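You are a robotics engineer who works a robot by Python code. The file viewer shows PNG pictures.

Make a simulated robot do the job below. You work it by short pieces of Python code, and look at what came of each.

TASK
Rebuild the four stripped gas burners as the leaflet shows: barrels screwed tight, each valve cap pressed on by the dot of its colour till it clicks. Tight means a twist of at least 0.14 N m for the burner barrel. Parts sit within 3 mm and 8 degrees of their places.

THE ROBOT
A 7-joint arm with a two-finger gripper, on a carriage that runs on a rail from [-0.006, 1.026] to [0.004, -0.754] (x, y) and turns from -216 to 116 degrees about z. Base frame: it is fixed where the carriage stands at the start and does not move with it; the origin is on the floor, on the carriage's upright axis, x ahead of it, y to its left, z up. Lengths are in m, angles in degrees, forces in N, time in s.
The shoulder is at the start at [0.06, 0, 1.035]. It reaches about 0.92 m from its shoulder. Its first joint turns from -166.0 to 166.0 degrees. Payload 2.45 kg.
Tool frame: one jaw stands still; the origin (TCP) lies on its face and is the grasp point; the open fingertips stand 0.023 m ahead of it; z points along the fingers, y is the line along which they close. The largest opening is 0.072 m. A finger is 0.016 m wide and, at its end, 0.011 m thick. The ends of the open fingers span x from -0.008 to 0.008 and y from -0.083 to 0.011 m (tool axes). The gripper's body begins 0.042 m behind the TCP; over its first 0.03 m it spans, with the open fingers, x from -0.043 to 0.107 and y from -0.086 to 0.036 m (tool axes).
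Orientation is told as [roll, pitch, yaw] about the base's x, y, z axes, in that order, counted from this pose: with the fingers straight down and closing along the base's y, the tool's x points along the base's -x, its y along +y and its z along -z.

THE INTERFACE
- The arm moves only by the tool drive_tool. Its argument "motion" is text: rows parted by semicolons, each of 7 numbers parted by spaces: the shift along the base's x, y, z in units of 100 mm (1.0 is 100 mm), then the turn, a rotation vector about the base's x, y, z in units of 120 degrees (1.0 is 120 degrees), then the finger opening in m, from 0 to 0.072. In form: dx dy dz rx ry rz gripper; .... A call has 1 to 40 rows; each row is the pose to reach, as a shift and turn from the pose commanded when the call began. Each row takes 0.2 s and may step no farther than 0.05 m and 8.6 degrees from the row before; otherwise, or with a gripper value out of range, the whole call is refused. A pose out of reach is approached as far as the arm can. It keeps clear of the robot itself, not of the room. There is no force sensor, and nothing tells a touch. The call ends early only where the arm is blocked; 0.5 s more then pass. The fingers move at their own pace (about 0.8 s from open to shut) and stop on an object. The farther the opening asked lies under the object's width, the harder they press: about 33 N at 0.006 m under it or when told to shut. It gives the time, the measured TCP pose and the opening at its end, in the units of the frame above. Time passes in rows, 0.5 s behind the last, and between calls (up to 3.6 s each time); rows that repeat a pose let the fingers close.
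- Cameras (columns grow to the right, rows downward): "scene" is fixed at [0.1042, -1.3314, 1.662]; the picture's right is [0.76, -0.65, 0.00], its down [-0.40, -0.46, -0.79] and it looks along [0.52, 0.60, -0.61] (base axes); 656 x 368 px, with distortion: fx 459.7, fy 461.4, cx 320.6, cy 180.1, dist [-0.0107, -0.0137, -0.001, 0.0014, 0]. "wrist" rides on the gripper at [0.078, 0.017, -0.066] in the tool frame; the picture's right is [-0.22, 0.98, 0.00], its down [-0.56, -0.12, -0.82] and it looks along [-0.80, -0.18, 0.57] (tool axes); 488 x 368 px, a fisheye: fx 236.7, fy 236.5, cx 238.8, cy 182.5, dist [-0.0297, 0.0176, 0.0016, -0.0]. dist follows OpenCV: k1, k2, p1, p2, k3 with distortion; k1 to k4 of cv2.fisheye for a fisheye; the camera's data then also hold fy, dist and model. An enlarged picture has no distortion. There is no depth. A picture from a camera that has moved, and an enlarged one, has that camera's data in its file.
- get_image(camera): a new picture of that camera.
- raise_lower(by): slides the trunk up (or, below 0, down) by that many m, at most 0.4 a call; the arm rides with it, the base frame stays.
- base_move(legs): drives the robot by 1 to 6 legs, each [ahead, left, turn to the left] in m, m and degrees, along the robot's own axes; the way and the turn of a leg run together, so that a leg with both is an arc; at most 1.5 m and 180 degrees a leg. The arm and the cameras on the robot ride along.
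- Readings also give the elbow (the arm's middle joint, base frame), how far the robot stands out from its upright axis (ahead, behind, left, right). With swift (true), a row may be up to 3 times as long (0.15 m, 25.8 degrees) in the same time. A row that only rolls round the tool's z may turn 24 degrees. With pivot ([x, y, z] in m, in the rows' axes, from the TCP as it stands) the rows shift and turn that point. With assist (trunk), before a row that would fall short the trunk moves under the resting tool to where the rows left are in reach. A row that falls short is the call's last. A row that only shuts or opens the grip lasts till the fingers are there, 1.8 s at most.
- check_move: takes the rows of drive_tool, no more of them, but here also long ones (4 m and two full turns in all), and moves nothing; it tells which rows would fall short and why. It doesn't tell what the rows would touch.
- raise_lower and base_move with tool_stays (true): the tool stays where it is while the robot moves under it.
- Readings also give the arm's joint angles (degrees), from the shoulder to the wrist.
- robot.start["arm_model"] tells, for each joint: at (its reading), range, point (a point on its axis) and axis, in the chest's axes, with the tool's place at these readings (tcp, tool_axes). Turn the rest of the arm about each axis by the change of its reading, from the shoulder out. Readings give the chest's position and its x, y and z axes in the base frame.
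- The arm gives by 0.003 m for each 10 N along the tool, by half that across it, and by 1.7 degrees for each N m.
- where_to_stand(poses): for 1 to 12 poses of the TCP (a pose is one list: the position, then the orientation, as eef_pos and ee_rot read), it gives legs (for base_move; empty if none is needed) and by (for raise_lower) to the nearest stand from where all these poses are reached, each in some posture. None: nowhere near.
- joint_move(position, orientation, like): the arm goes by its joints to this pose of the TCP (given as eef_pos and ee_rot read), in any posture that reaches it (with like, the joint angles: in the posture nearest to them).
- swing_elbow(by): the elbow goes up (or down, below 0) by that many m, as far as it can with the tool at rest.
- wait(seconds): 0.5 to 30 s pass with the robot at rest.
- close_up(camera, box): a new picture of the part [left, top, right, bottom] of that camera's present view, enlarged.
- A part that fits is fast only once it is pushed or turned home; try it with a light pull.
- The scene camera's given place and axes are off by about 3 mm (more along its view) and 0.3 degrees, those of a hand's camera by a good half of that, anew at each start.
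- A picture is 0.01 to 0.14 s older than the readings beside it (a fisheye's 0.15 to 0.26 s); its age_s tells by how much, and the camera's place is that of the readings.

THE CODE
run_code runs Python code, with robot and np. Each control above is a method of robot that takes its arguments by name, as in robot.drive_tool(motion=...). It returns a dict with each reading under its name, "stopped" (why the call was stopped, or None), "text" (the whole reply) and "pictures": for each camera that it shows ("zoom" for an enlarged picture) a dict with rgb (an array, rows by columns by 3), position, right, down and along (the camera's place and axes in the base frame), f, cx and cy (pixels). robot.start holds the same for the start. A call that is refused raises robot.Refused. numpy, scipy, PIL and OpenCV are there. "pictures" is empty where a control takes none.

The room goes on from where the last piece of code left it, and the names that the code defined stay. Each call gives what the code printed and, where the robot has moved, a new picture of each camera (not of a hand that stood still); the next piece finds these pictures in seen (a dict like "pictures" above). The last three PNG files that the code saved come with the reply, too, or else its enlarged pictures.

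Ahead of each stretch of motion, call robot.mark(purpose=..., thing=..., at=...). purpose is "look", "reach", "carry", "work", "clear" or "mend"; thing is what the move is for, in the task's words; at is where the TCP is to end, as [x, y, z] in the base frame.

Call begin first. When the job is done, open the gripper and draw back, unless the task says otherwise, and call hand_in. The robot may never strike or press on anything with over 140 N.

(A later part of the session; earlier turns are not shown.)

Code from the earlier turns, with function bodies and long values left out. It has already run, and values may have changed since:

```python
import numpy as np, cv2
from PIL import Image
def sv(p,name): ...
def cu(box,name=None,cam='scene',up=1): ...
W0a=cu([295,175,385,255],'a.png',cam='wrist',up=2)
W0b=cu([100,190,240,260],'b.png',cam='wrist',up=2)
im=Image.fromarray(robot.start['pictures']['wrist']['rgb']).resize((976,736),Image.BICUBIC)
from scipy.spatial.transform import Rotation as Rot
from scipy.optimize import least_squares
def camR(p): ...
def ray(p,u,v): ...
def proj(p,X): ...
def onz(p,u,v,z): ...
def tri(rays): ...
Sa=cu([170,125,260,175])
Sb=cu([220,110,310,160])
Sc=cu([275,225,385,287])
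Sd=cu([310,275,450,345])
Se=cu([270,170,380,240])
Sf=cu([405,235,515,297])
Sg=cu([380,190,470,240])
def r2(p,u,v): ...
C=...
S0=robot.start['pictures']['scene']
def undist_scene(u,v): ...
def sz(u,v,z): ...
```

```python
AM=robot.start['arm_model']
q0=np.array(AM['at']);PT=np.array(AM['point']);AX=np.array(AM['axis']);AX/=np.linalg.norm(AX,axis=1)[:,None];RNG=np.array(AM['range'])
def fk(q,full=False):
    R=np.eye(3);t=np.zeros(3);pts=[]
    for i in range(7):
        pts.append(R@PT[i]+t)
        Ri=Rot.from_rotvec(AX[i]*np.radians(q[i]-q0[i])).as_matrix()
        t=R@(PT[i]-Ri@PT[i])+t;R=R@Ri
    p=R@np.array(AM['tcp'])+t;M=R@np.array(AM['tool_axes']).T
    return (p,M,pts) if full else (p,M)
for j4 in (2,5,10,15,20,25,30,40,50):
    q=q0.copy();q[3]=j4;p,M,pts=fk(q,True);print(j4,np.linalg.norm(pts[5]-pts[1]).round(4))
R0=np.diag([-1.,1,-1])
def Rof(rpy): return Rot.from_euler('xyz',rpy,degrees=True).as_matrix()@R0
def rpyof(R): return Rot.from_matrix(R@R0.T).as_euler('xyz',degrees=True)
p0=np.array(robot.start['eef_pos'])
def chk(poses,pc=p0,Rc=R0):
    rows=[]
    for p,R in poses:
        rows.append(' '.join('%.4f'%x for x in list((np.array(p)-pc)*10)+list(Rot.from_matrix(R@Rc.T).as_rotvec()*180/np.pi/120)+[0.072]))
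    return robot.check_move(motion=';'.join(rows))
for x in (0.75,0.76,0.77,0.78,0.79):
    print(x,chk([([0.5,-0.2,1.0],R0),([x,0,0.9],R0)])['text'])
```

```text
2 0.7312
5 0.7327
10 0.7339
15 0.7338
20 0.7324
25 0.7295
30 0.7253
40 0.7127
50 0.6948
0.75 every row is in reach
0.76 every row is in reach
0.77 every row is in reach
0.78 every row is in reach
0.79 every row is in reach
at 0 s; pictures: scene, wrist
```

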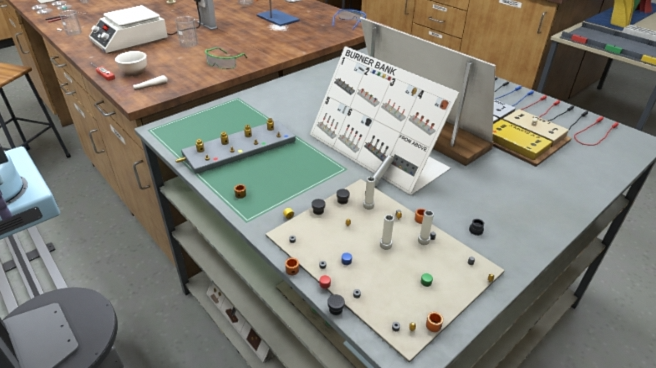

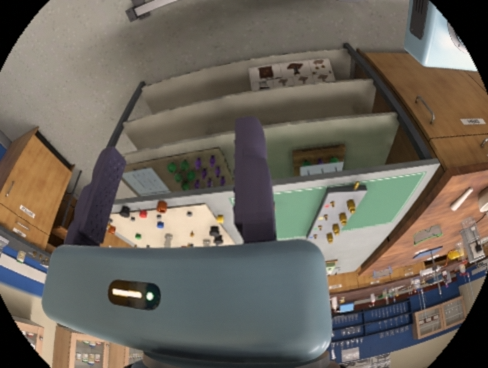

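```python
def Rz(a): return Rot.from_euler('z',a,degrees=True).as_matrix()
def Ry(a): return Rot.from_euler('y',a,degrees=True).as_matrix()
def Rx(a): return Rot.from_euler('x',a,degrees=True).as_matrix()
# h: azimuth the camera side (tool x) points to; lean>0: fingers lean toward h (camera on upper side)
def TR(h,lean=0): return Rz(h)@Ry(-lean)@np.diag([1.,-1,-1])
def ik(p,R,qs,base=(0,0,0),zc=1.035,w3=0.002,j3=None):
    Rb=Rz(base[2]);pl=Rb.T@(np.array(p)-[base[0],base[1],zc]);Rl=Rb.T@R
    qs=np.clip(qs,RNG[:,0]+.01,RNG[:,1]-.01)
    def f(q):
        a,M=fk(q);return np.r_[(a-pl)*1000,Rot.from_matrix(M@Rl.T).as_rotvec()*200,w3*(q[2]-(qs[2] if j3 is None else j3))]
    s=least_squares(f,qs,bounds=(RNG[:,0],RNG[:,1]));return s.x,np.linalg.norm(s.fun[:6])
for lean in (0,25,45,65):
  for h in (0,90,180,270):
    if lean and h: continue
    sols=set()
    for j5 in (-120,-30,30,120):
      for j6 in (-70,70):
        for j7 in (-120,0,120):
            q,e=ik([0.7+0.18*np.sin(np.radians(lean)),0,0.88],TR(h,lean),np.array([0,60,0,60,j5,j6,j7.__float__()]),w3=0.1)
            if e<.1 and abs(q[2])<1: sols.add(tuple(np.round(q).astype(int).tolist()))
    print(lean,h,sols)
```

```text
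0 0 {(0, 56, 0, 71, -163, -62, 17), (0, 56, 0, 71, -17, 62, 163)}
0 90 {(0, 56, 0, 71, -163, -62, -73), (0, 56, 0, 71, -17, 62, 73)}
0 180 {(0, 56, 0, 71, -163, -62, -163), (0, 56, 0, 71, -17, 62, -17)}
0 270 {(0, 56, 0, 71, -163, -62, 107), (0, 56, 0, 71, -17, 62, -107)}
25 0 {(0, 58, 0, 71, -7, 30, 172)}
45 0 {(0, 61, 1, 71, -10, 3, -172), (0, 61, -1, 71, 7, 3, 172)}
65 0 set()
at 0 s; pictures: none, as the robot has not moved
```

```python
import pickle,os
class St: pass
st=St(); st.p=np.array(robot.start['eef_pos'],float); st.R=R0.copy(); st.g=0.072; st.last=robot.start; LOG=[]
def rv(R): return Rot.from_matrix(R).as_rotvec()
def interp(a,b,t): return (a[0]+(b[0]-a[0])*t, Rot.from_rotvec(rv(b[1]@a[1].T)*t).as_matrix()@a[1], a[2]+(b[2]-a[2])*t)
def plan(wps,v=0.044,w=7.6,blend=0.03,ease=True,start=None):
    # wps: (p,R,g[,v]); corners are rounded; returns poses, one per row
    cur=start or (st.p,st.R,st.g);N=[cur];V=[]
    for x in wps:
        N.append((np.array(x[0],float) if x[0] is not None else N[-1][0],x[1] if x[1] is not None else N[-1][1],x[2] if x[2] is not None else N[-1][2]));V.append(x[3] if len(x)>3 else v)
    L=[max(np.linalg.norm(b[0]-a[0]),np.linalg.norm(rv(b[1]@a[1].T))*0.2,1e-6) for a,b in zip(N,N[1:])]
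    br=[0]+[min(blend,L[i]*.45,L[i+1]*.45) for i in range(len(L)-1)]+[0]
    D=[];DV=[]
    for i in range(len(L)):
        t0=br[i]/L[i];t1=1-br[i+1]/L[i]
        for t in np.linspace(t0,t1,40): D.append(interp(N[i],N[i+1],t));DV.append(V[i])
        if i<len(L)-1:
            a=D[-1];c=interp(N[i+1],N[i+2],br[i+1]/L[i+1])
            for t in np.linspace(0,1,20)[1:-1]:
                D.append(interp(interp(a,N[i+1],t),interp(N[i+1],c,t),t));DV.append(V[i]*(1-t)+V[i+1]*t)
    ds=[max(np.linalg.norm(b[0]-a[0])/vv,np.degrees(np.linalg.norm(rv(b[1]@a[1].T)))/(w*min(1,vv/0.02)),1e-9) for a,b,vv in zip(D,D[1:],DV)]
    s=np.r_[0,np.cumsum(ds)];T=s[-1]
    e=min(1.5,T) if ease else 0
    n=max(1,int(np.ceil(T+e-1e-6)));tt=np.linspace(0,T+e,n+1)[1:]
    if e>0: ss=np.where(tt<e,tt**2/(2*e),np.where(tt>T,T-(T+e-tt)**2/(2*e),tt-e/2))
    else: ss=tt
    out=[]
    for x in ss:
        k=min(np.searchsorted(s,x,side='right')-1,len(D)-2);out.append(interp(D[k],D[k+1],min(1,(x-s[k])/(s[k+1]-s[k]))))
    out[-1]=N[-1]
    return out
def rowtext(P): 
    return ';'.join(' '.join('%.5f'%x for x in list((p-st.p)*10)+list(np.degrees(rv(R@st.R.T))/120)+[min(.072,max(0,g))]) for p,R,g in P)
def report(r,tag=''):
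    st.last=r;pm=np.array(r['eef_pos']);Rm=Rof(r['ee_rot'])
    LOG.append((tag,st.p.copy(),st.R.copy(),st.g,{k:v for k,v in r.items() if k not in('pictures',)}))
    print(tag,'t',r['t'],'stop',r['stopped'],'pos',pm,'meas-cmd mm',((pm-st.p)*1000).round(1),'deg',np.degrees(rv(Rm@st.R.T)).round(2),'gap',r['finger_gap'],'q',r['joint angles'],'base',r['robot x, y, heading'],'chest z',r['chest position'][2])
def run(P,tag='',check=True,**kw):
    for i in range(0,len(P),40):
        Q=P[i:i+40];txt=rowtext(Q)
        if check:
            c=robot.check_move(motion=txt)['text']
            if 'every row is in reach' not in c: raise Exception(c)
        r=robot.drive_tool(motion=txt,**kw)
        st.p,st.R,st.g=Q[-1][0].copy(),Q[-1][1].copy(),Q[-1][2]
        report(r,tag)
        if r['stopped']: print(r['text']); raise Exception('stopped')
    return r
def go(wps,tag='',**kw): return run(plan(wps,**kw),tag)
def meta(p): return {k:v for k,v in p.items() if k!='rgb'}
robot.mark(purpose='reach',thing='red valve cap',at=[0.55,-0.817,0.875])
r=go([([0.53,-0.267,1.03],R0,0.04)],'front')
print(r['text']); print({c:meta(p) for c,p in r['pictures'].items()})
```

```text
front t 3.2 stop None pos [ 0.5296 -0.2696  1.0309] meas-cmd mm [-0.4 -2.6  0.9] deg [ 0.1  0.2 -0.2] gap 0.0409 q [21.3, 32.8, -12.6, 90.9, -10.4, 67.3, -54.6] base [0.0014, -0.0009, -0.2] chest z 1.035
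t: 3.2
eef_pos: [0.5296, -0.2696, 1.0309]
ee_rot: [0.1, 0.2, -0.2]
finger_gap: 0.0409
joint angles: [21.3, 32.8, -12.6, 90.9, -10.4, 67.3, -54.6]
elbow: [0.2888, -0.1019, 1.3549]
joints allow a turn about the tool's z of: [330.0, -150.0]
trunk travel left (down, up): [-0.518, 0.072]
robot x, y, heading: [0.0014, -0.0009, -0.2]
stands out: [0.594, 0.228, 1.237, 0.965]
chest position: [0.0012, -0.001, 1.035]
chest axes: [[1.0, 0.0, 0.0], [0.0, 1.0, 0.0001], [0.0, -0.0001, 1.0]]
{}
at 3 s; pictures: scene, wrist
```

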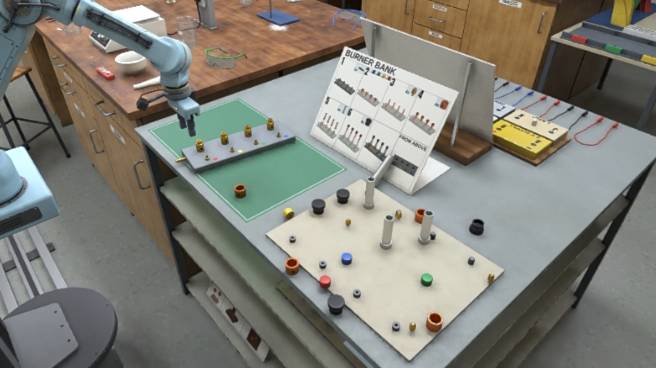

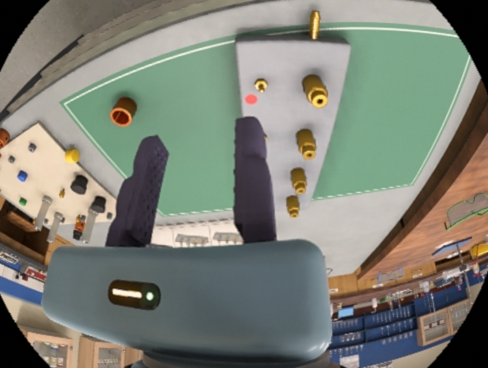

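```python
print(meta(seen['wrist']))
def camtool(w,r):
    Rm=Rof(r['ee_rot']);return (Rm.T@(w['position']-np.array(r['eef_pos']))).round(4),(camR(w)@Rm).round(4)
print(camtool(seen['wrist'],r));print(camtool(robot.start['pictures']['wrist'],robot.start))
p,M=fk(r['joint angles']);print(p+r['chest position'],rpyof(M))
G1=cu([125,40,235,150],'a.png',up=2)
W1a=cu([230,50,350,170],'b.png',cam='wrist',up=2)
W1b=cu([255,125,345,225],'c.png',cam='wrist',up=2)
W1c=cu([80,75,170,165],cam='wrist');W1d=cu([0,115,120,250],cam='wrist');W1=seen['wrist']
```

```text
{'position': array([ 0.4525, -0.2517,  1.0962]), 'right': array([2.195e-01, 9.757e-01, 4.000e-04]), 'down': array([ 0.5614, -0.1266,  0.8179]), 'along': array([ 0.7979, -0.1793, -0.5755]), 'f': 236.7, 'cx': 238.8, 'cy': 182.5, 'fy': 236.5, 'dist': array([-0.0297,  0.0176,  0.0016, -0.    ]), 'model': 'fisheye', 'age_s': 0.221}
(array([ 0.0774,  0.0177, -0.065 ]), array([[-2.161e-01,  9.764e-01,  6.000e-04],
       [-5.590e-01, -1.232e-01, -8.200e-01],
       [-8.005e-01, -1.775e-01,  5.724e-01]]))
(array([ 0.0793,  0.0156, -0.0664]), array([[-0.2185,  0.9758,  0.0023],
       [-0.5591, -0.1232, -0.8199],
       [-0.7998, -0.1805,  0.5725]]))
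[ 0.53097662 -0.26914427  1.0305955 ] [ 0.04439789  0.15951255 -0.11308932]
at 3 s; pictures: a.png, b.png, c.png
```

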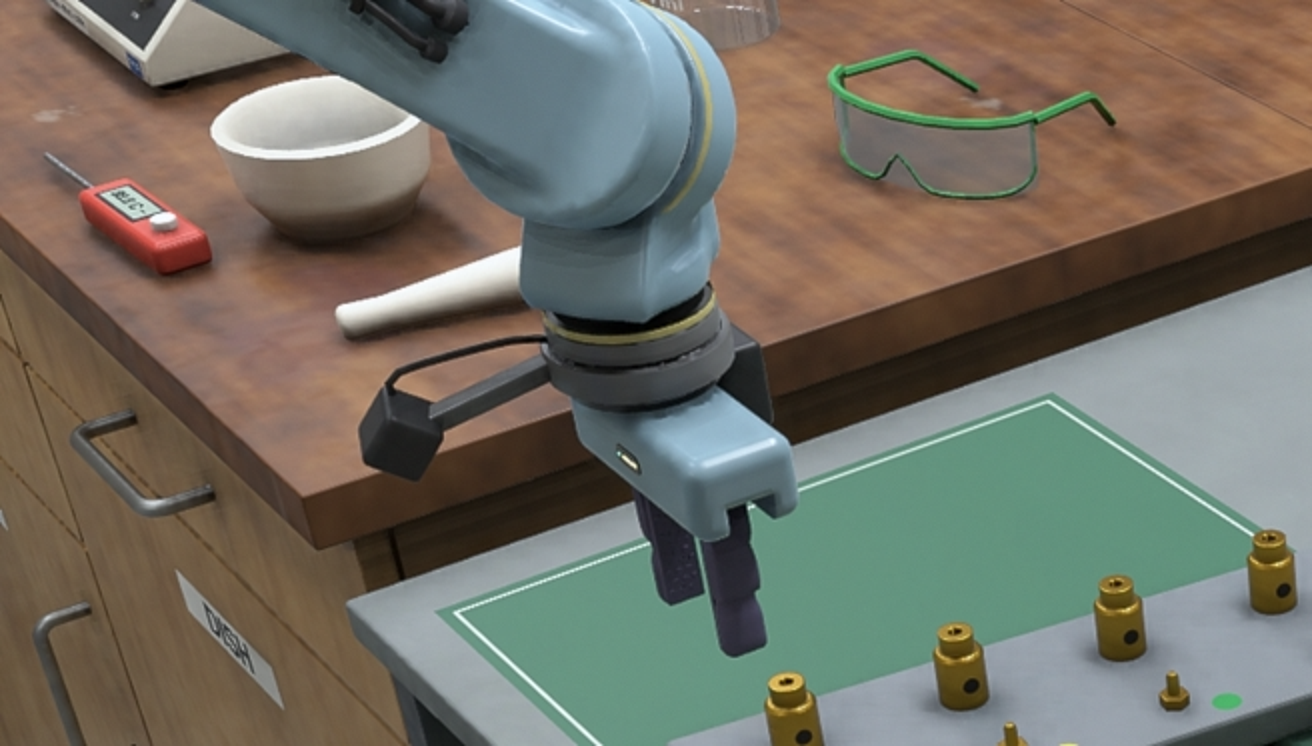

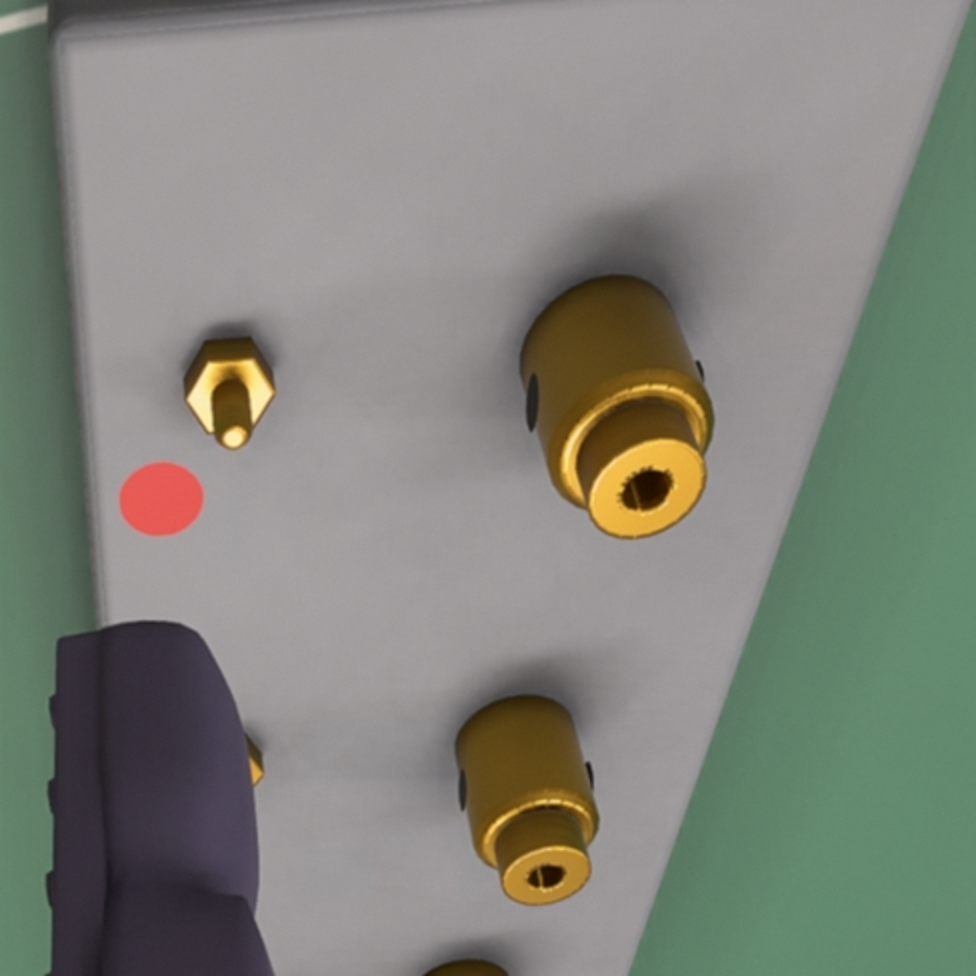

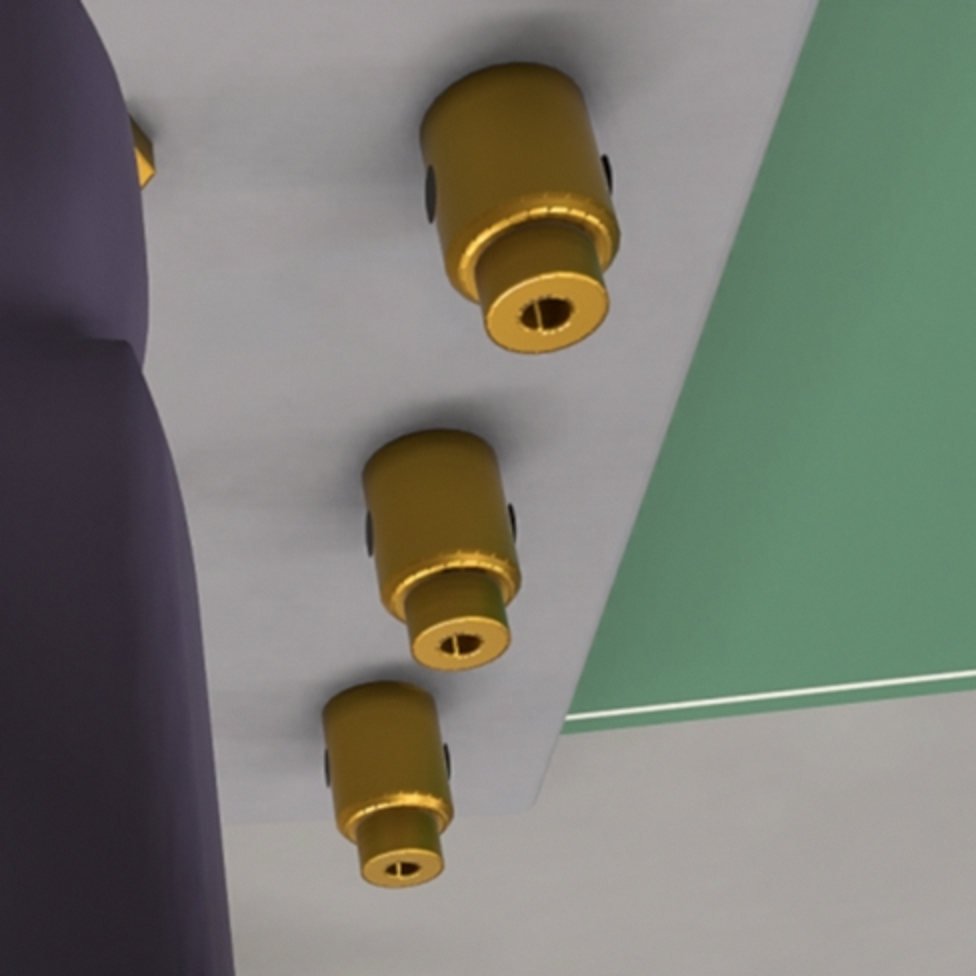

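```python
from scipy import ndimage as ndi
def axisR(a):
    a=np.array(a,float);a/=np.linalg.norm(a);v=np.cross([0,0,1],a);s=np.linalg.norm(v)
    if s<1e-9: return np.eye(3) if a[2]>0 else Rx(180)
    return Rot.from_rotvec(v/s*np.arctan2(s,a[2])).as_matrix()
def inpoly(poly,r,h):
    ins=np.zeros(r.shape,bool);n=len(poly)
    for i in range(n):
        (r1,h1),(r2,h2)=poly[i][:2],poly[(i+1)%n][:2]
        if h1==h2: continue
        ins^=((h1>h)!=(h2>h))&(r<(r2-r1)*(h-h1)/(h2-h1)+r1)
    return ins
TS=np.r_[np.arange(.0008,.03,.0005),np.arange(.03,.13,.001)]
def occluded(X,cam,solids,boxes=()):
    d=cam-X;d/=np.linalg.norm(d,axis=1)[:,None];P=X[:,None]+d[:,None]*TS[None,:,None];o=np.zeros(len(X),bool)
    for prof,c,R in solids:
        if np.linalg.norm(X.mean(0)-c)>0.25: continue
        L=(P-c)@R;o|=inpoly(prof,np.hypot(L[...,0],L[...,1])+0.00015,L[...,2]).any(1)
    for c,R,lo,hi in boxes:
        L=(P-c)@R;o|=((L>lo)&(L<hi)).all(-1).any(1)
    return o
def revpts(prof,c,R,k,t,ph):
    A=np.array([x[:2] for x in prof]);rh=A[k]*(1-t[:,None])+A[(k+1)%len(A)]*t[:,None]
    return c+np.stack([rh[:,0]*np.cos(ph),rh[:,0]*np.sin(ph),rh[:,1]],1)@R.T
def revsamples(prof,c,R,cam):
    # prof: (r,h,edgeflag,sideflag)
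    K=[];T=[];PH=[];TY=[];cl=(cam-c)@R
    for k,(r,h,e,s) in enumerate(prof):
        if e:
            n=int(np.clip(r*5000,20,60));K+=[k]*n;T+=[0]*n;PH+=list(np.arange(n)*2*np.pi/n);TY+=[0]*n
        if s:
            r2,h2=prof[(k+1)%len(prof)][:2];m=(r2-r)/(h2-h);v=(r+m*(cl[2]-h))/np.hypot(cl[0],cl[1])
            if abs(v)<1:
                n=int(np.clip(abs(h2-h)*900,2,40))
                for sg in(-1,1): K+=[k]*n;T+=list((np.arange(n)+.5)/n);PH+=[np.arctan2(cl[1],cl[0])+sg*np.arccos(v)]*n;TY+=[1]*n
    return np.array(K),np.array(T,float),np.array(PH),np.array(TY)
def smooth(p):
    if '_s' not in p: p['_s']=ndi.gaussian_filter(np.sqrt(np.asarray(p['rgb'],float)/255+.01)*255,(0.8,0.8,0))
    return p['_s']
def meta(p): return {k:v for k,v in p.items() if k not in('rgb','_s')}
def findedge(p,uv,n,rad):
    I=smooth(p);s=np.arange(-rad-1,rad+1.01,.25);tg=np.stack([-n[:,1],n[:,0]],1);V=0
    for o in(-1,0,1):
        Q=uv[:,None]+n[:,None]*s[None,:,None]+tg[:,None]*o
        V=V+np.stack([ndi.map_coordinates(I[...,c],[Q[...,1],Q[...,0]],order=1,mode='nearest') for c in range(3)],-1)/3
    G=np.linalg.norm(V[:,8:]-V[:,:-8],axis=-1)/2;ss=s[4:-4]
    Gw=G*np.exp(-.5*(ss/(rad*.9))**2);j=Gw.argmax(1);ok=(j>1)&(j<len(ss)-2);j=np.clip(j,2,len(ss)-3);i=np.arange(len(j))
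    w=np.stack([G[i,j+o] for o in(-2,-1,0,1,2)],1);den=(2*w[:,0]-w[:,1]-2*w[:,2]-w[:,3]+2*w[:,4])/7;num=(-2*w[:,0]-w[:,1]+w[:,3]+2*w[:,4])/10
    off=np.where(den<-1e-6,np.clip(-num/np.minimum(den,-1e-6),-2,2),0)
    return ss[j]+off*.25,G[i,j]*ok
def visible(p,solids,use,boxes):
    out=[];H,W=p['rgb'].shape[:2];cam=np.array(p['position'])
    for i in use:
        prof,c,R=solids[i]
        if (c-cam)@p['along']<0.01: continue
        u=proj(p,c)
        if u[0]<-W or u[0]>2*W or u[1]<-H or u[1]>2*H: continue
        k,t,ph,ty=revsamples(prof,c,R,cam)
        if not len(k): continue
        X=revpts(prof,c,R,k,t,ph);uv=proj(p,X)
        m=(uv[:,0]>3)&(uv[:,0]<W-4)&(uv[:,1]>3)&(uv[:,1]<H-4)
        if m.sum()<3: continue
        m[m]&=~occluded(X[m],cam,solids,boxes)
        tg=proj(p,revpts(prof,c,R,k,t+ty*.01,ph+(1-ty)*.01))-uv;tg/=np.linalg.norm(tg,axis=1)[:,None]+1e-12
        if m.any(): out.append((i,k[m],t[m],ph[m],uv[m],np.stack([-tg[m,1],tg[m,0]],1)))
    return out
def fit(model,x0,pics,rads=(8,5,3,2),use=None,boxes=(),prior=None,camf=None,gmin=3,verbose=True):
    # model(x)-> list of solids; camf(x,j,p)-> picture with corrected pose
    x=np.array(x0,float);camf=camf or (lambda x,j,p:p)
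    for p in pics: smooth(p)
    for rad in rads:
        S=model(x);CO=[]
        for j,p in enumerate(pics):
            pc=camf(x,j,p)
            for i,k,t,ph,uv,n in visible(pc,S,use if use is not None else range(len(S)),p.get('boxes',boxes)):
                d,g=findedge(p,uv,n,rad);m=g>gmin
                if m.any(): CO.append((j,i,k[m],t[m],ph[m],uv[m]+n[m]*d[m,None],n[m],np.minimum(1,g[m]/10)))
        def f(x):
            S=model(x);PC=[camf(x,j,p) for j,p in enumerate(pics)]
            r=[((proj(PC[j],revpts(*S[i],k,t,ph))-q)*n).sum(1)*w for j,i,k,t,ph,q,n,w in CO]
            r=np.concatenate(r);c=max(.5,rad/5);r=np.sign(r)*c*np.sqrt(np.log1p((r/c)**2))
            return np.r_[r,prior(x)] if prior else r
        s=least_squares(f,x,x_scale='jac',max_nfev=25,diff_step=None);x=s.x
    if verbose: print('fit n',len(s.fun),'med px',np.median(np.abs(s.fun)).round(2))
    return x
def draw(p,solids,name=None,up=2,boxes=(),use=None,pts=(),col=(255,0,255),crop=None):
    im=cv2.resize(np.ascontiguousarray(p['rgb']).astype('uint8'),None,fx=up,fy=up,interpolation=cv2.INTER_CUBIC)
    for i,k,t,ph,uv,n in visible(p,solids,use if use is not None else range(len(solids)),p.get('boxes',boxes)):
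        for u in uv: cv2.circle(im,tuple(int(a) for a in np.round(((u+.5)*up-.5)*16)),14,col,-1,cv2.LINE_AA,4)
    for X in pts:
        u=proj(p,X);cv2.drawMarker(im,tuple(int(a) for a in np.round((u+.5)*up-.5)),(0,255,255),cv2.MARKER_CROSS,12,1)
    if name: Image.fromarray(im).save(name)
    return im
mm=1e-3
def P_(L): return [(a*mm,b*mm,c,d) for a,b,c,d in L]
# bank params: x,y,z of post1 base, yaw, pitch(mm), Rpost,H1,rspig,H2,rhole, stem dx,dy,r,H, dot dx,dy,r
def bankmodel(b):
    o=np.array(b[:3])*mm;R=Rz(b[3]);S=[]
    post=P_([(0,0,0,0),(b[5],0,1,1),(b[5],b[6]-1.5,0,0),(b[5]-1.5,b[6],0,0),(b[7],b[6],0,1),(b[7],b[8],1,0),(b[9],b[8],1,0),(b[9],b[8]-8,0,0),(0,b[8]-8,0,0)])
    stem=P_([(0,0,0,0),(6,0,0,0),(6,5,0,0),(b[12],5,0,0),(b[12],6,0,1),(b[12],b[13]-1.5,0,0),(b[12]-1,b[13],1,0),(0,b[13],0,0)])
    dot=P_([(0,0.1,0,0),(b[16],0.1,1,0),(0,0.11,0,0)])
    for i in range(4): S.append((post,o+R@[i*b[4]*mm,0,0],np.eye(3)))
    for i in range(4): S.append((stem,o+R@[(i*b[4]+b[10])*mm,b[11]*mm,0],np.eye(3)))
    for i in range(4): S.append((dot,o+R@[(i*b[4]+b[14])*mm,b[15]*mm,0],np.eye(3)))
    return S
b0=np.array([588,-203.7,874,-8.1,80,11,28,8,36,3,0,-56,2.7,16,20,-67,7.])
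for k,(a,u,v,b,u2,v2) in {'post1':(W0a,555,431,W1a,647,488),'post2':(W0a,471,538,W1a,546,876),'post3':(W0a,403,625,W1b,460,643),'post4':(W0a,346,697,W1b,402,868),'red':(W0a,290,371,W1a,161,498),'stem':(W0a,354,382,W1a,233,436)}.items():
    X,e=tri([r2(a,u,v),r2(b,u2,v2)]); print(k,X.round(4),np.round(e[0]*2000,1))
draw(W1a,bankmodel(b0),'a.png');draw(W0a,bankmodel(b0),'b.png');draw(Sa,bankmodel(b0),'c.png');
```

```text
post1 [ 0.5925 -0.2018  0.9115] 1.1
post2 [ 0.6711 -0.2135  0.912 ] 0.8
post3 [ 0.7485 -0.2251  0.9125] 0.6
post4 [ 0.8278 -0.2363  0.9121] 0.8
red [ 0.6039 -0.2713  0.8759] 0.2
stem [ 0.5847 -0.2574  0.892 ] 0.8
at 3 s; pictures: a.png, b.png, c.png
```

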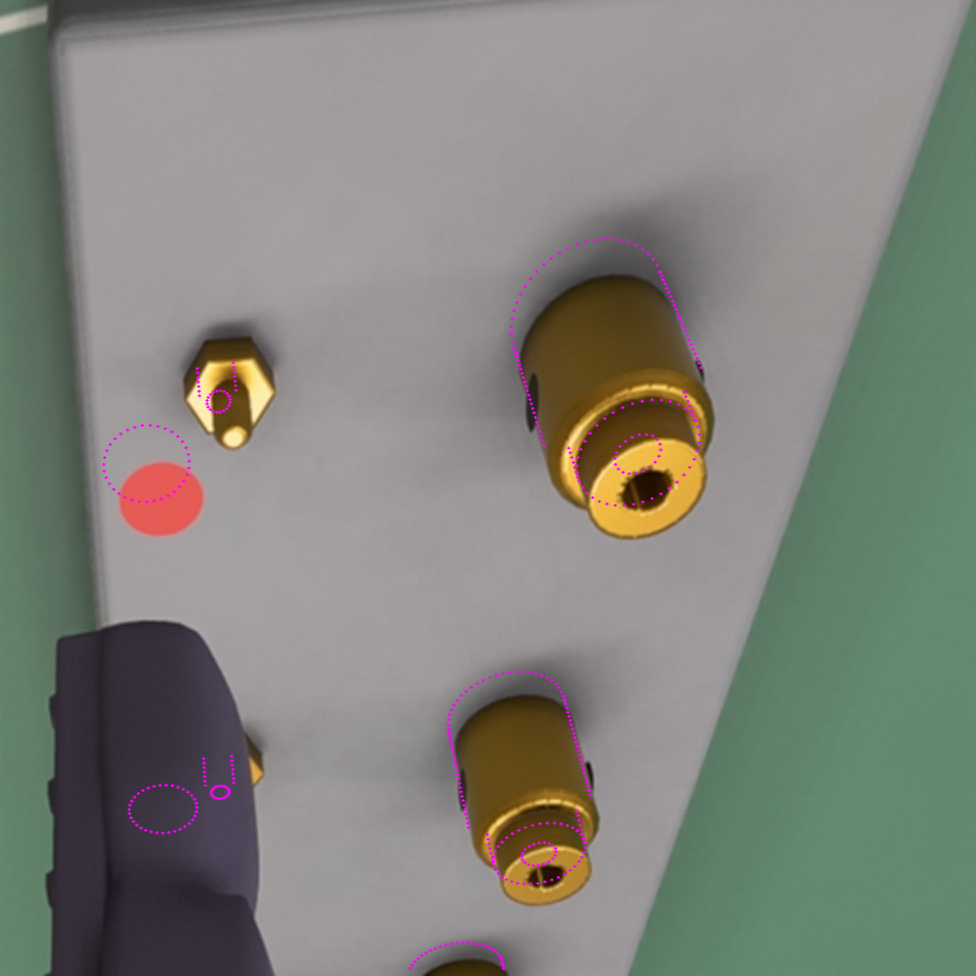

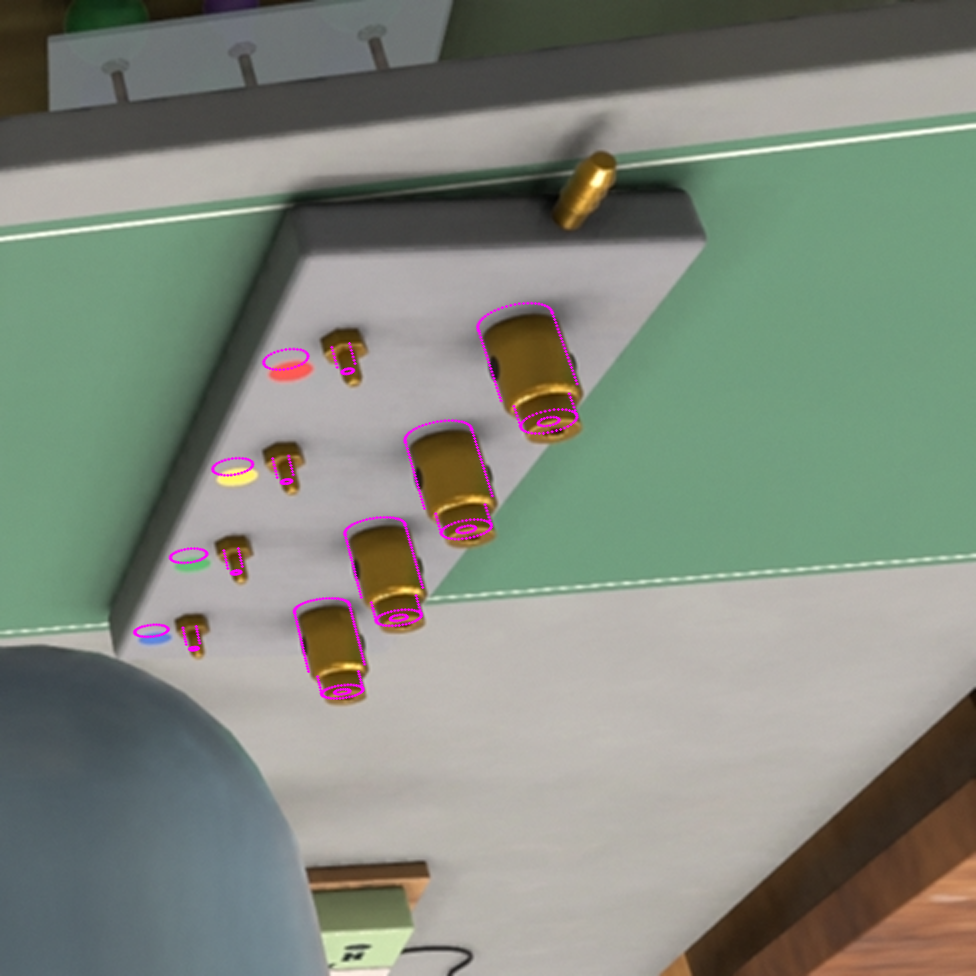

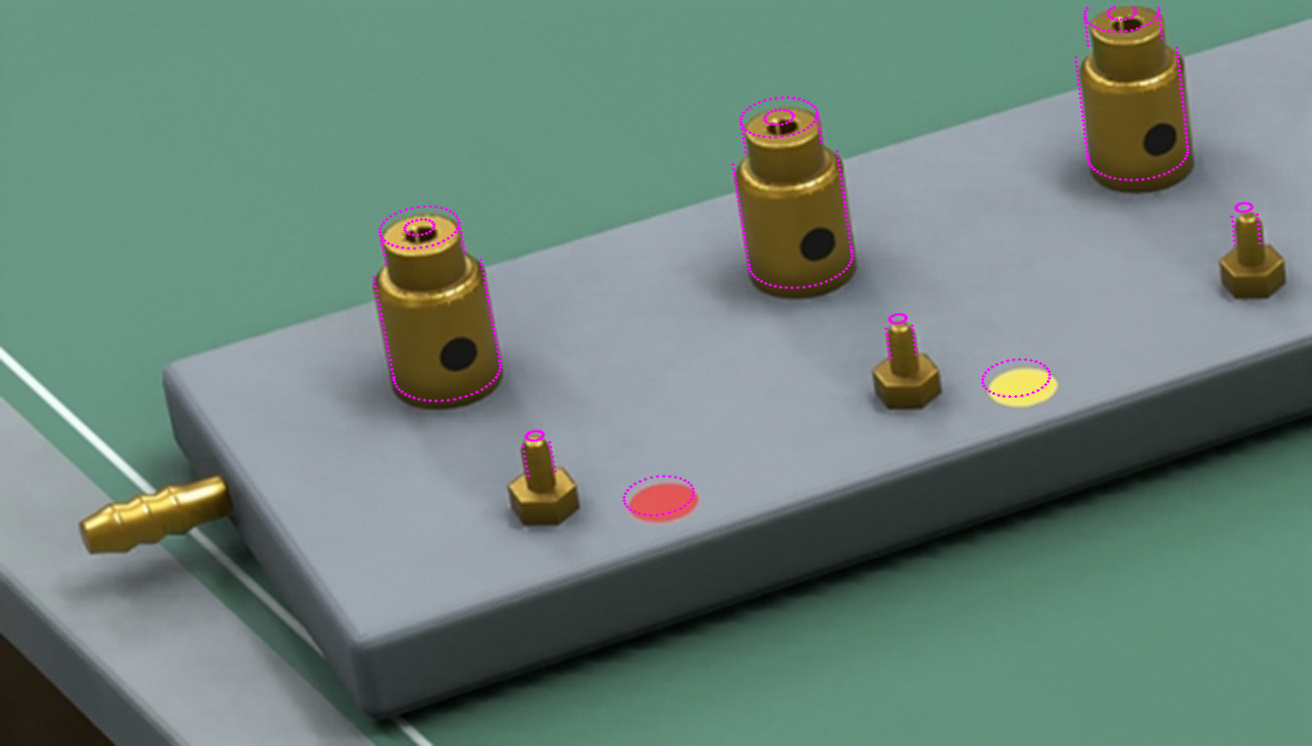

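```python
PIX=dict(red=(325,282),blue=(347,259),green=(426,280),yellow=(289,213),headA=(318,206),headB=(343,196),headC=(336,304),headD=(478,227),colA=(240,191),colB=(292,266),colC=(435,322),colD=(421,215),
  jetA=(348,223),jetB=(399,214),jetC=(491,278),jetD=(412,327),barA=(370,192),barB=(388,231),barC=(427,226),barD=(381,172))
SP={k:cu([u-48,v-27,u+48,v+27]) for k,(u,v) in PIX.items()}
robot.mark(purpose='reach',thing='red valve cap',at=[0.55,-0.817,0.875])
r=robot.base_move(legs=[[0,-0.55,0]]);print(r['text'])
W2=robot.get_image(camera='wrist')['pictures']['wrist'];print(meta(W2))
sv(SP['colA'],'a.png');sv(SP['barD'],'b.png');sv(SP['headD'],'c.png')
```

```text
t: 6.5
eef_pos: [0.5303, -0.8203, 1.0307]
ee_rot: [0.0, 0.0, -0.4]
finger_gap: 0.0409
joint angles: [21.4, 32.9, -12.6, 90.9, -10.3, 67.2, -54.7]
elbow: [0.2938, -0.6503, 1.356]
trunk travel left (down, up): [-0.518, 0.072]
robot x, y, heading: [0.0033, -0.5451, -0.7]
stands out: [0.595, 0.228, 1.785, 0.418]
chest position: [0.0031, -0.5467, 1.0361]
chest axes: [[1.0, -0.0061, -0.0001], [0.0061, 1.0, -0.0001], [0.0001, 0.0001, 1.0]]
{'position': array([ 0.4531, -0.8029,  1.0958]), 'right': array([2.263e-01, 9.740e-01, 7.000e-04]), 'down': array([ 0.5611, -0.1309,  0.8174]), 'along': array([ 0.7962, -0.1846, -0.5762]), 'f': 236.7, 'cx': 238.8, 'cy': 182.5, 'fy': 236.5, 'dist': array([-0.0297,  0.0176,  0.0016, -0.    ]), 'model': 'fisheye', 'age_s': 0.223}
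at 6 s; pictures: scene, wrist, a.png, b.png, c.png
```

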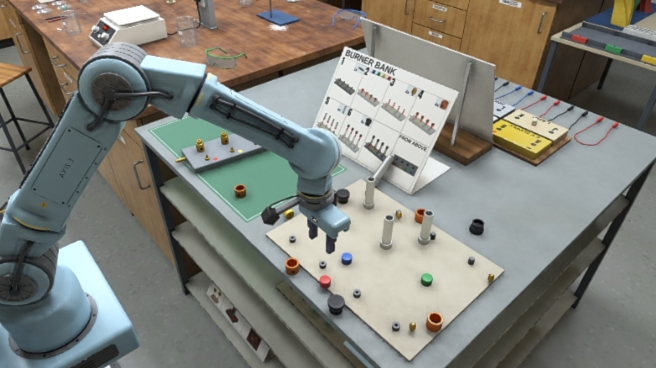

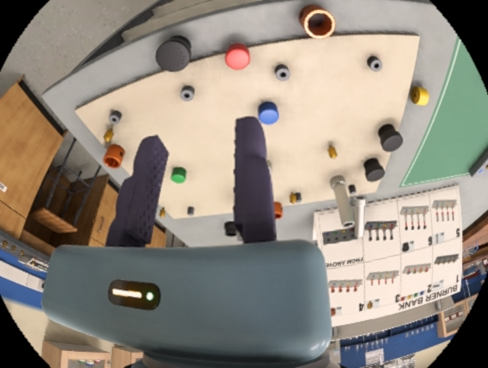

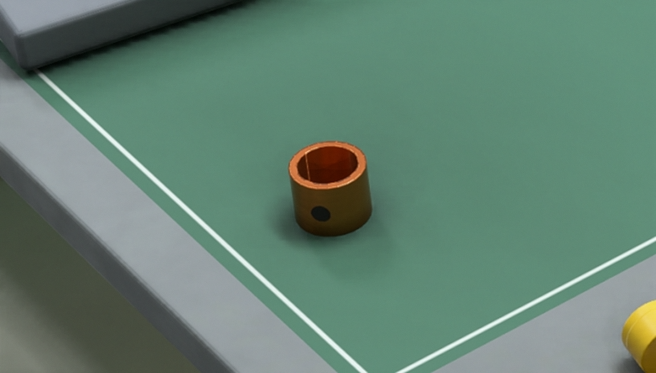

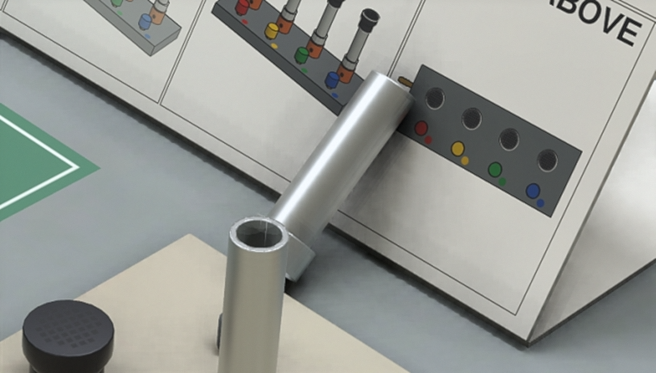

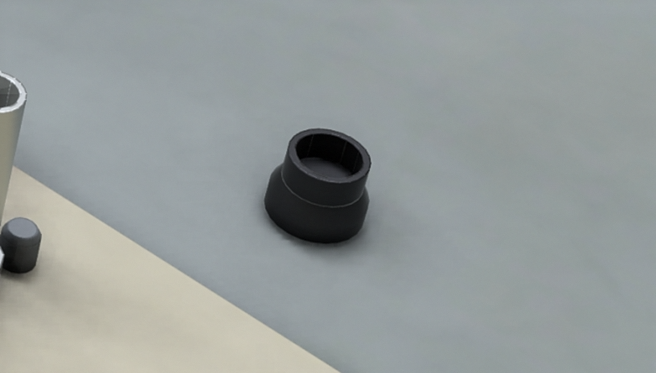

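```python
WPIX=dict(red=(237,57),blue=(268,112),green=(179,175),yellow=(420,96),headA=(390,137),headB=(374,168),headC=(174,54),headD=(232,228),colB=(317,22),colC=(113,150),colD=(285,205),jetA=(333,151),jetC=(170,212),barA=(350,202))
WP={k:cu([max(0,u-32),max(0,v-32),u+32,v+32],cam='wrist') for k,(u,v) in WPIX.items()}
def sheet(ps,name,cols=3,sz=None):
    ims=[np.asarray(p['rgb'] if isinstance(p,dict) else p).astype('uint8') for p in ps]
    h=max(i.shape[0] for i in ims);w=max(i.shape[1] for i in ims);rows=(len(ims)+cols-1)//cols
    S=np.zeros((rows*h,cols*w,3),'uint8')
    for n,i in enumerate(ims): S[n//cols*h:n//cols*h+i.shape[0],n%cols*w:n%cols*w+i.shape[1]]=i
    Image.fromarray(S).save(name)
ks=list(WP);sheet([WP[k] for k in ks[:6]],'a.png');sheet([WP[k] for k in ks[6:12]],'b.png');sheet([WP[k] for k in ks[12:]],'c.png')
G2=cu([255,150,365,260])
```

```text
at 6 s; pictures: a.png, b.png, c.png
```

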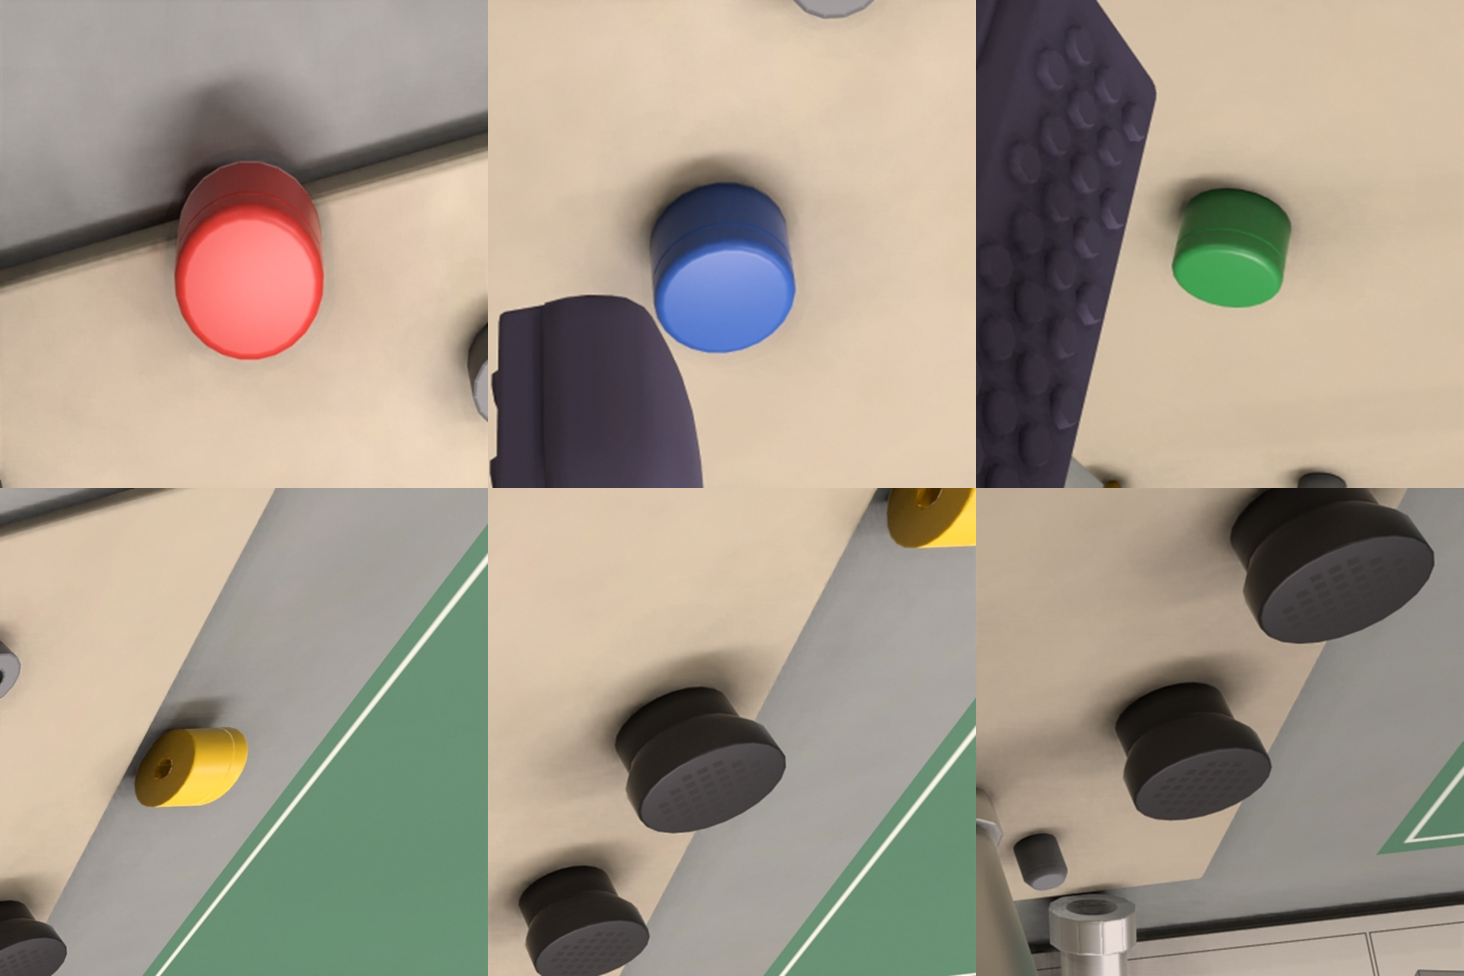

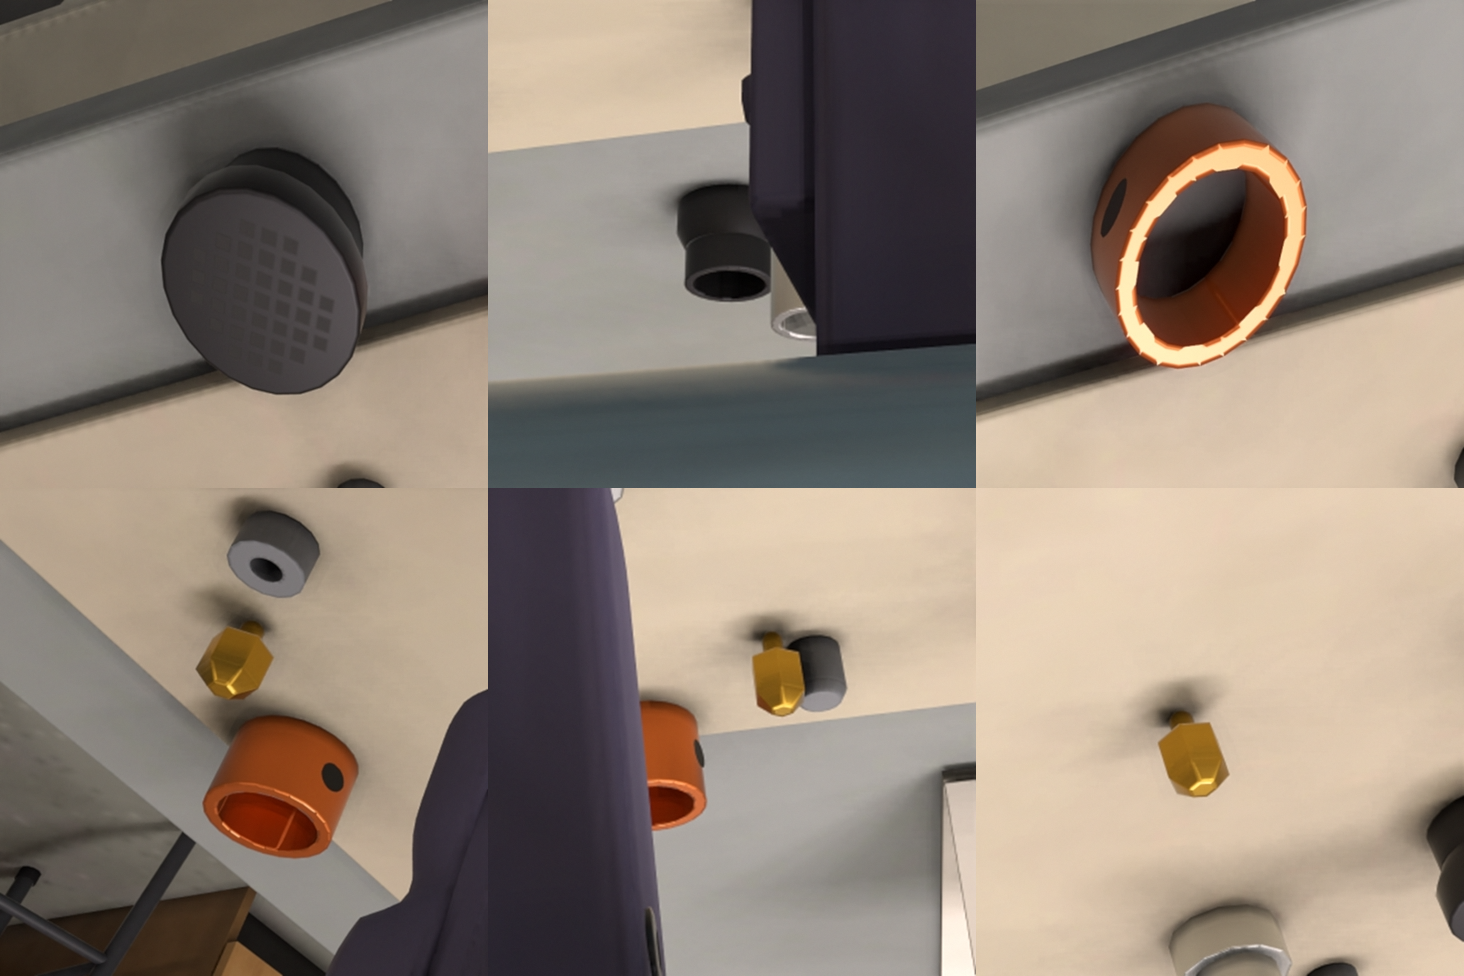

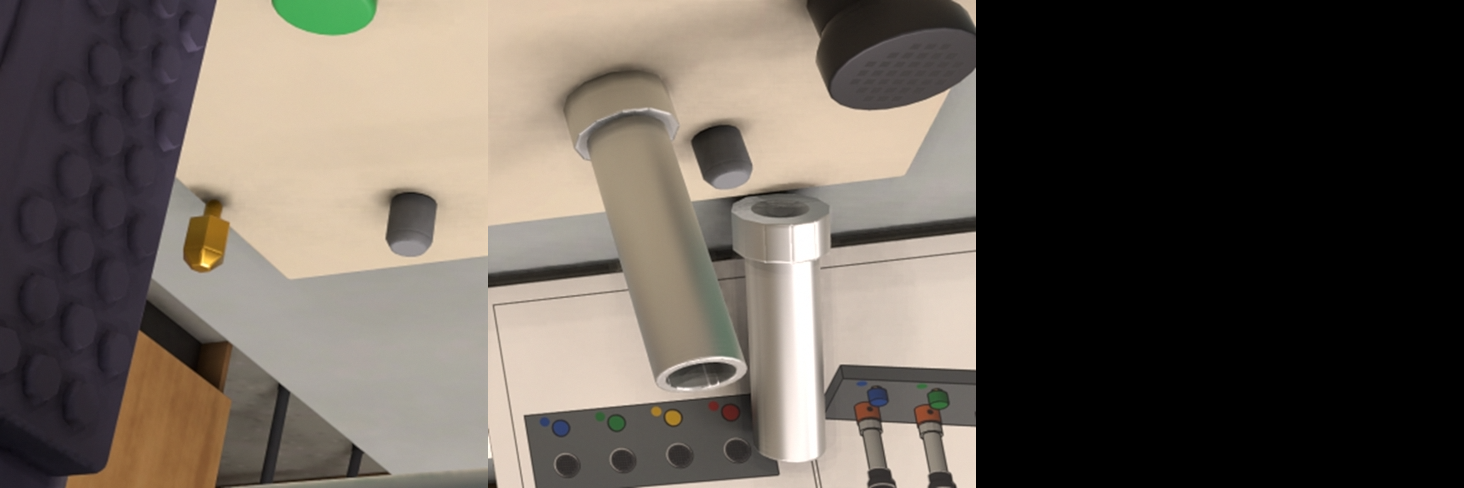

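```python
OBS={}
def ob(k,view,p,u,v,s=2):
    OBS.setdefault(k,[]).append((view,p,(u+.5)/s-.5,(v+.5)/s-.5))
for k,(a,u,v,b,u2,v2) in C.items(): ob(k,'S',a,u,v);ob(k,'W0',b,u2,v2)
for k,(p,u,v) in dict(post1=(W1a,647,488),post2=(W1a,546,876),post3=(W1b,460,643),post4=(W1b,402,868),reddot=(W1a,161,498),stem1=(W1a,233,436)).items(): ob(k,'W1',p,u,v)
for k,(p,u,v) in dict(red=('red',249,285),blue=('blue',236,298),green=('green',251,277),yellow=('yellow',163,281),headA=('headA',223,298),headB=('headB',226,294),bfl=('headB',226,389),head=('headC',261,291),headD=('headD',242,283),collar=('colB',235,255),colC=('colC',267,330),sock4=('colC',266,81),jetD=('colC',222,202),jetB=('colD',295,223),peg2=('colD',337,214),jet=('jetA',227,301),jetC=('jetC',203,266),peg4=('jetC',409,247),bfr=('jetC',290,279),barA=('barA',212,374)).items(): ob(k,'W2',WP[p],u,v,1)
for k,(p,u,v) in dict(yellow=(Se,282,482),headA=(Se,586,352),headB=(Se,849,243),barA=(Se,1146,96),bfl=(Se,1038,97),sock4=(Sd,807,511),jetD=(Sd,963,494),colC=(Sd,1173,447),jetC=(Sf,1033,473),peg4=(Sf,795,279),bfr=(Sf,1184,424),jetB=(Sg,282,332),peg2=(Sg,269,309)).items(): ob(k,'S',p,u,v)
ob('headD','S',SP['headD'],329,155,1)
def corr(p,d):
    # d: shift (mm, world) and turn (mrad, world)
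    q=dict(p);M=camR(p)@Rot.from_rotvec(np.array(d[3:6])*1e-3).as_matrix().T
    q['position']=np.array(p['position'])+np.array(d[:3])*1e-3;q['right'],q['down'],q['along']=M;return q
def corrm(p,m):
    M=camR(p).T;return corr(p,np.r_[M@m[:3],M@m[3:6]])
views=['S','W0','W1','W2'];names=list(OBS)
X0=np.array([tri([ray(p,u,v) for _,p,u,v in OBS[k]])[0] for k in names])
LEV=[['reddot','yeldot','grndot','bludot'],['post1','post2','post3','post4'],['stem1','stem2','stem3','stem4'],['sock1','sock2','sock3','sock4'],['blue','green','red'],['headA','headB'],['jet','jetB','jetC','jetD'],['bfl','bfr','boardc'],['peg2','peg4']]
def fba(x):
    D=x[:24].reshape(4,6);m=x[24:30];X=x[30:].reshape(-1,3)*mm;r=[]
    for i,k in enumerate(names):
        for vw,p,u,v in OBS[k]:
            j=views.index(vw);q=corr(corrm(p,m) if j else p,D[j]);r+=list((proj(q,X[i])-[u,v])/1.0)
    r+=list(D[0,:3]/4)+list(D[0,3:]/5)+list(D[1:,:3].ravel()/.7)+list(D[1:,3:].ravel()/1.5)+list(m[:3]/1.5)+list(m[3:]/3)
    for L in LEV:
        z=np.array([X[names.index(k),2] for k in L]);r+=list((z-z.mean())/.0002)
    return np.array(r)
s=least_squares(fba,np.r_[np.zeros(30),X0.ravel()*1000],loss='soft_l1')
print(s.x[:30].reshape(5,6).round(2),np.median(np.abs(s.fun)))
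XB={k:x for k,x in zip(names,s.x[30:].reshape(-1,3)*mm)};DS=s.x[:6];DV=s.x[:24].reshape(4,6);MW=s.x[24:30]
for k in names: print(k,XB[k].round(4))
```

```text
[[ 1.48  4.83 -1.91 -0.99 -8.49  1.57]
 [ 0.25  0.06 -0.26 -0.12  0.29  0.34]
 [-0.22  0.41  0.02  0.25  0.19  0.44]
 [-0.07 -0.75  0.31 -0.73 -0.89 -0.94]
 [-0.49  0.15 -0.21 -1.91 -1.27 -1.54]] 0.20451874975566398
reddot [ 0.6038 -0.272   0.8763]
yeldot [ 0.6831 -0.2835  0.8763]
grndot [ 0.7623 -0.2949  0.8763]
bludot [ 0.8418 -0.3061  0.8763]
post1 [ 0.5925 -0.2027  0.9117]
post2 [ 0.6718 -0.2141  0.9118]
post3 [ 0.751  -0.2255  0.9117]
post4 [ 0.8302 -0.2368  0.9117]
stem1 [ 0.5847 -0.2581  0.8926]
stem2 [ 0.664  -0.2693  0.8925]
stem3 [ 0.7432 -0.2807  0.8926]
stem4 [ 0.8225 -0.2918  0.8925]
sock1 [ 0.5797 -0.6764  0.8707]
sock2 [ 0.582  -0.7865  0.8707]
sock3 [ 0.5843 -0.8964  0.8707]
blue [ 0.6348 -0.8102  0.8758]
red [ 0.5522 -0.8289  0.8758]
green [ 0.7278 -0.9703  0.8758]
collar [ 0.5255 -0.7442  0.8767]
head [ 0.5291 -0.8896  0.8787]
jet [ 0.7191 -0.7254  0.8827]
boardc [ 0.5439 -0.6139  0.8584]
yellow [ 0.6264 -0.6062  0.8682]
headA [ 0.7004 -0.6323  0.8849]
headB [ 0.7781 -0.6427  0.885 ]
bfl [ 0.8833 -0.6051  0.8584]
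headD [ 0.9629 -0.9417  0.8788]
colC [ 0.6499 -1.0521  0.8839]
sock4 [ 0.5873 -1.0063  0.8706]
jetD [ 0.6078 -1.0304  0.8828]
jetB [ 0.837  -0.7908  0.8827]
peg2 [ 0.8475 -0.7796  0.8752]
jetC [ 0.8375 -1.0606  0.8826]
peg4 [ 0.8521 -1.0004  0.8751]
bfr [ 0.8943 -1.064   0.8584]
barA [ 0.8145 -0.7043  0.9495]
at 6 s; pictures: none, as the robot has not moved
```

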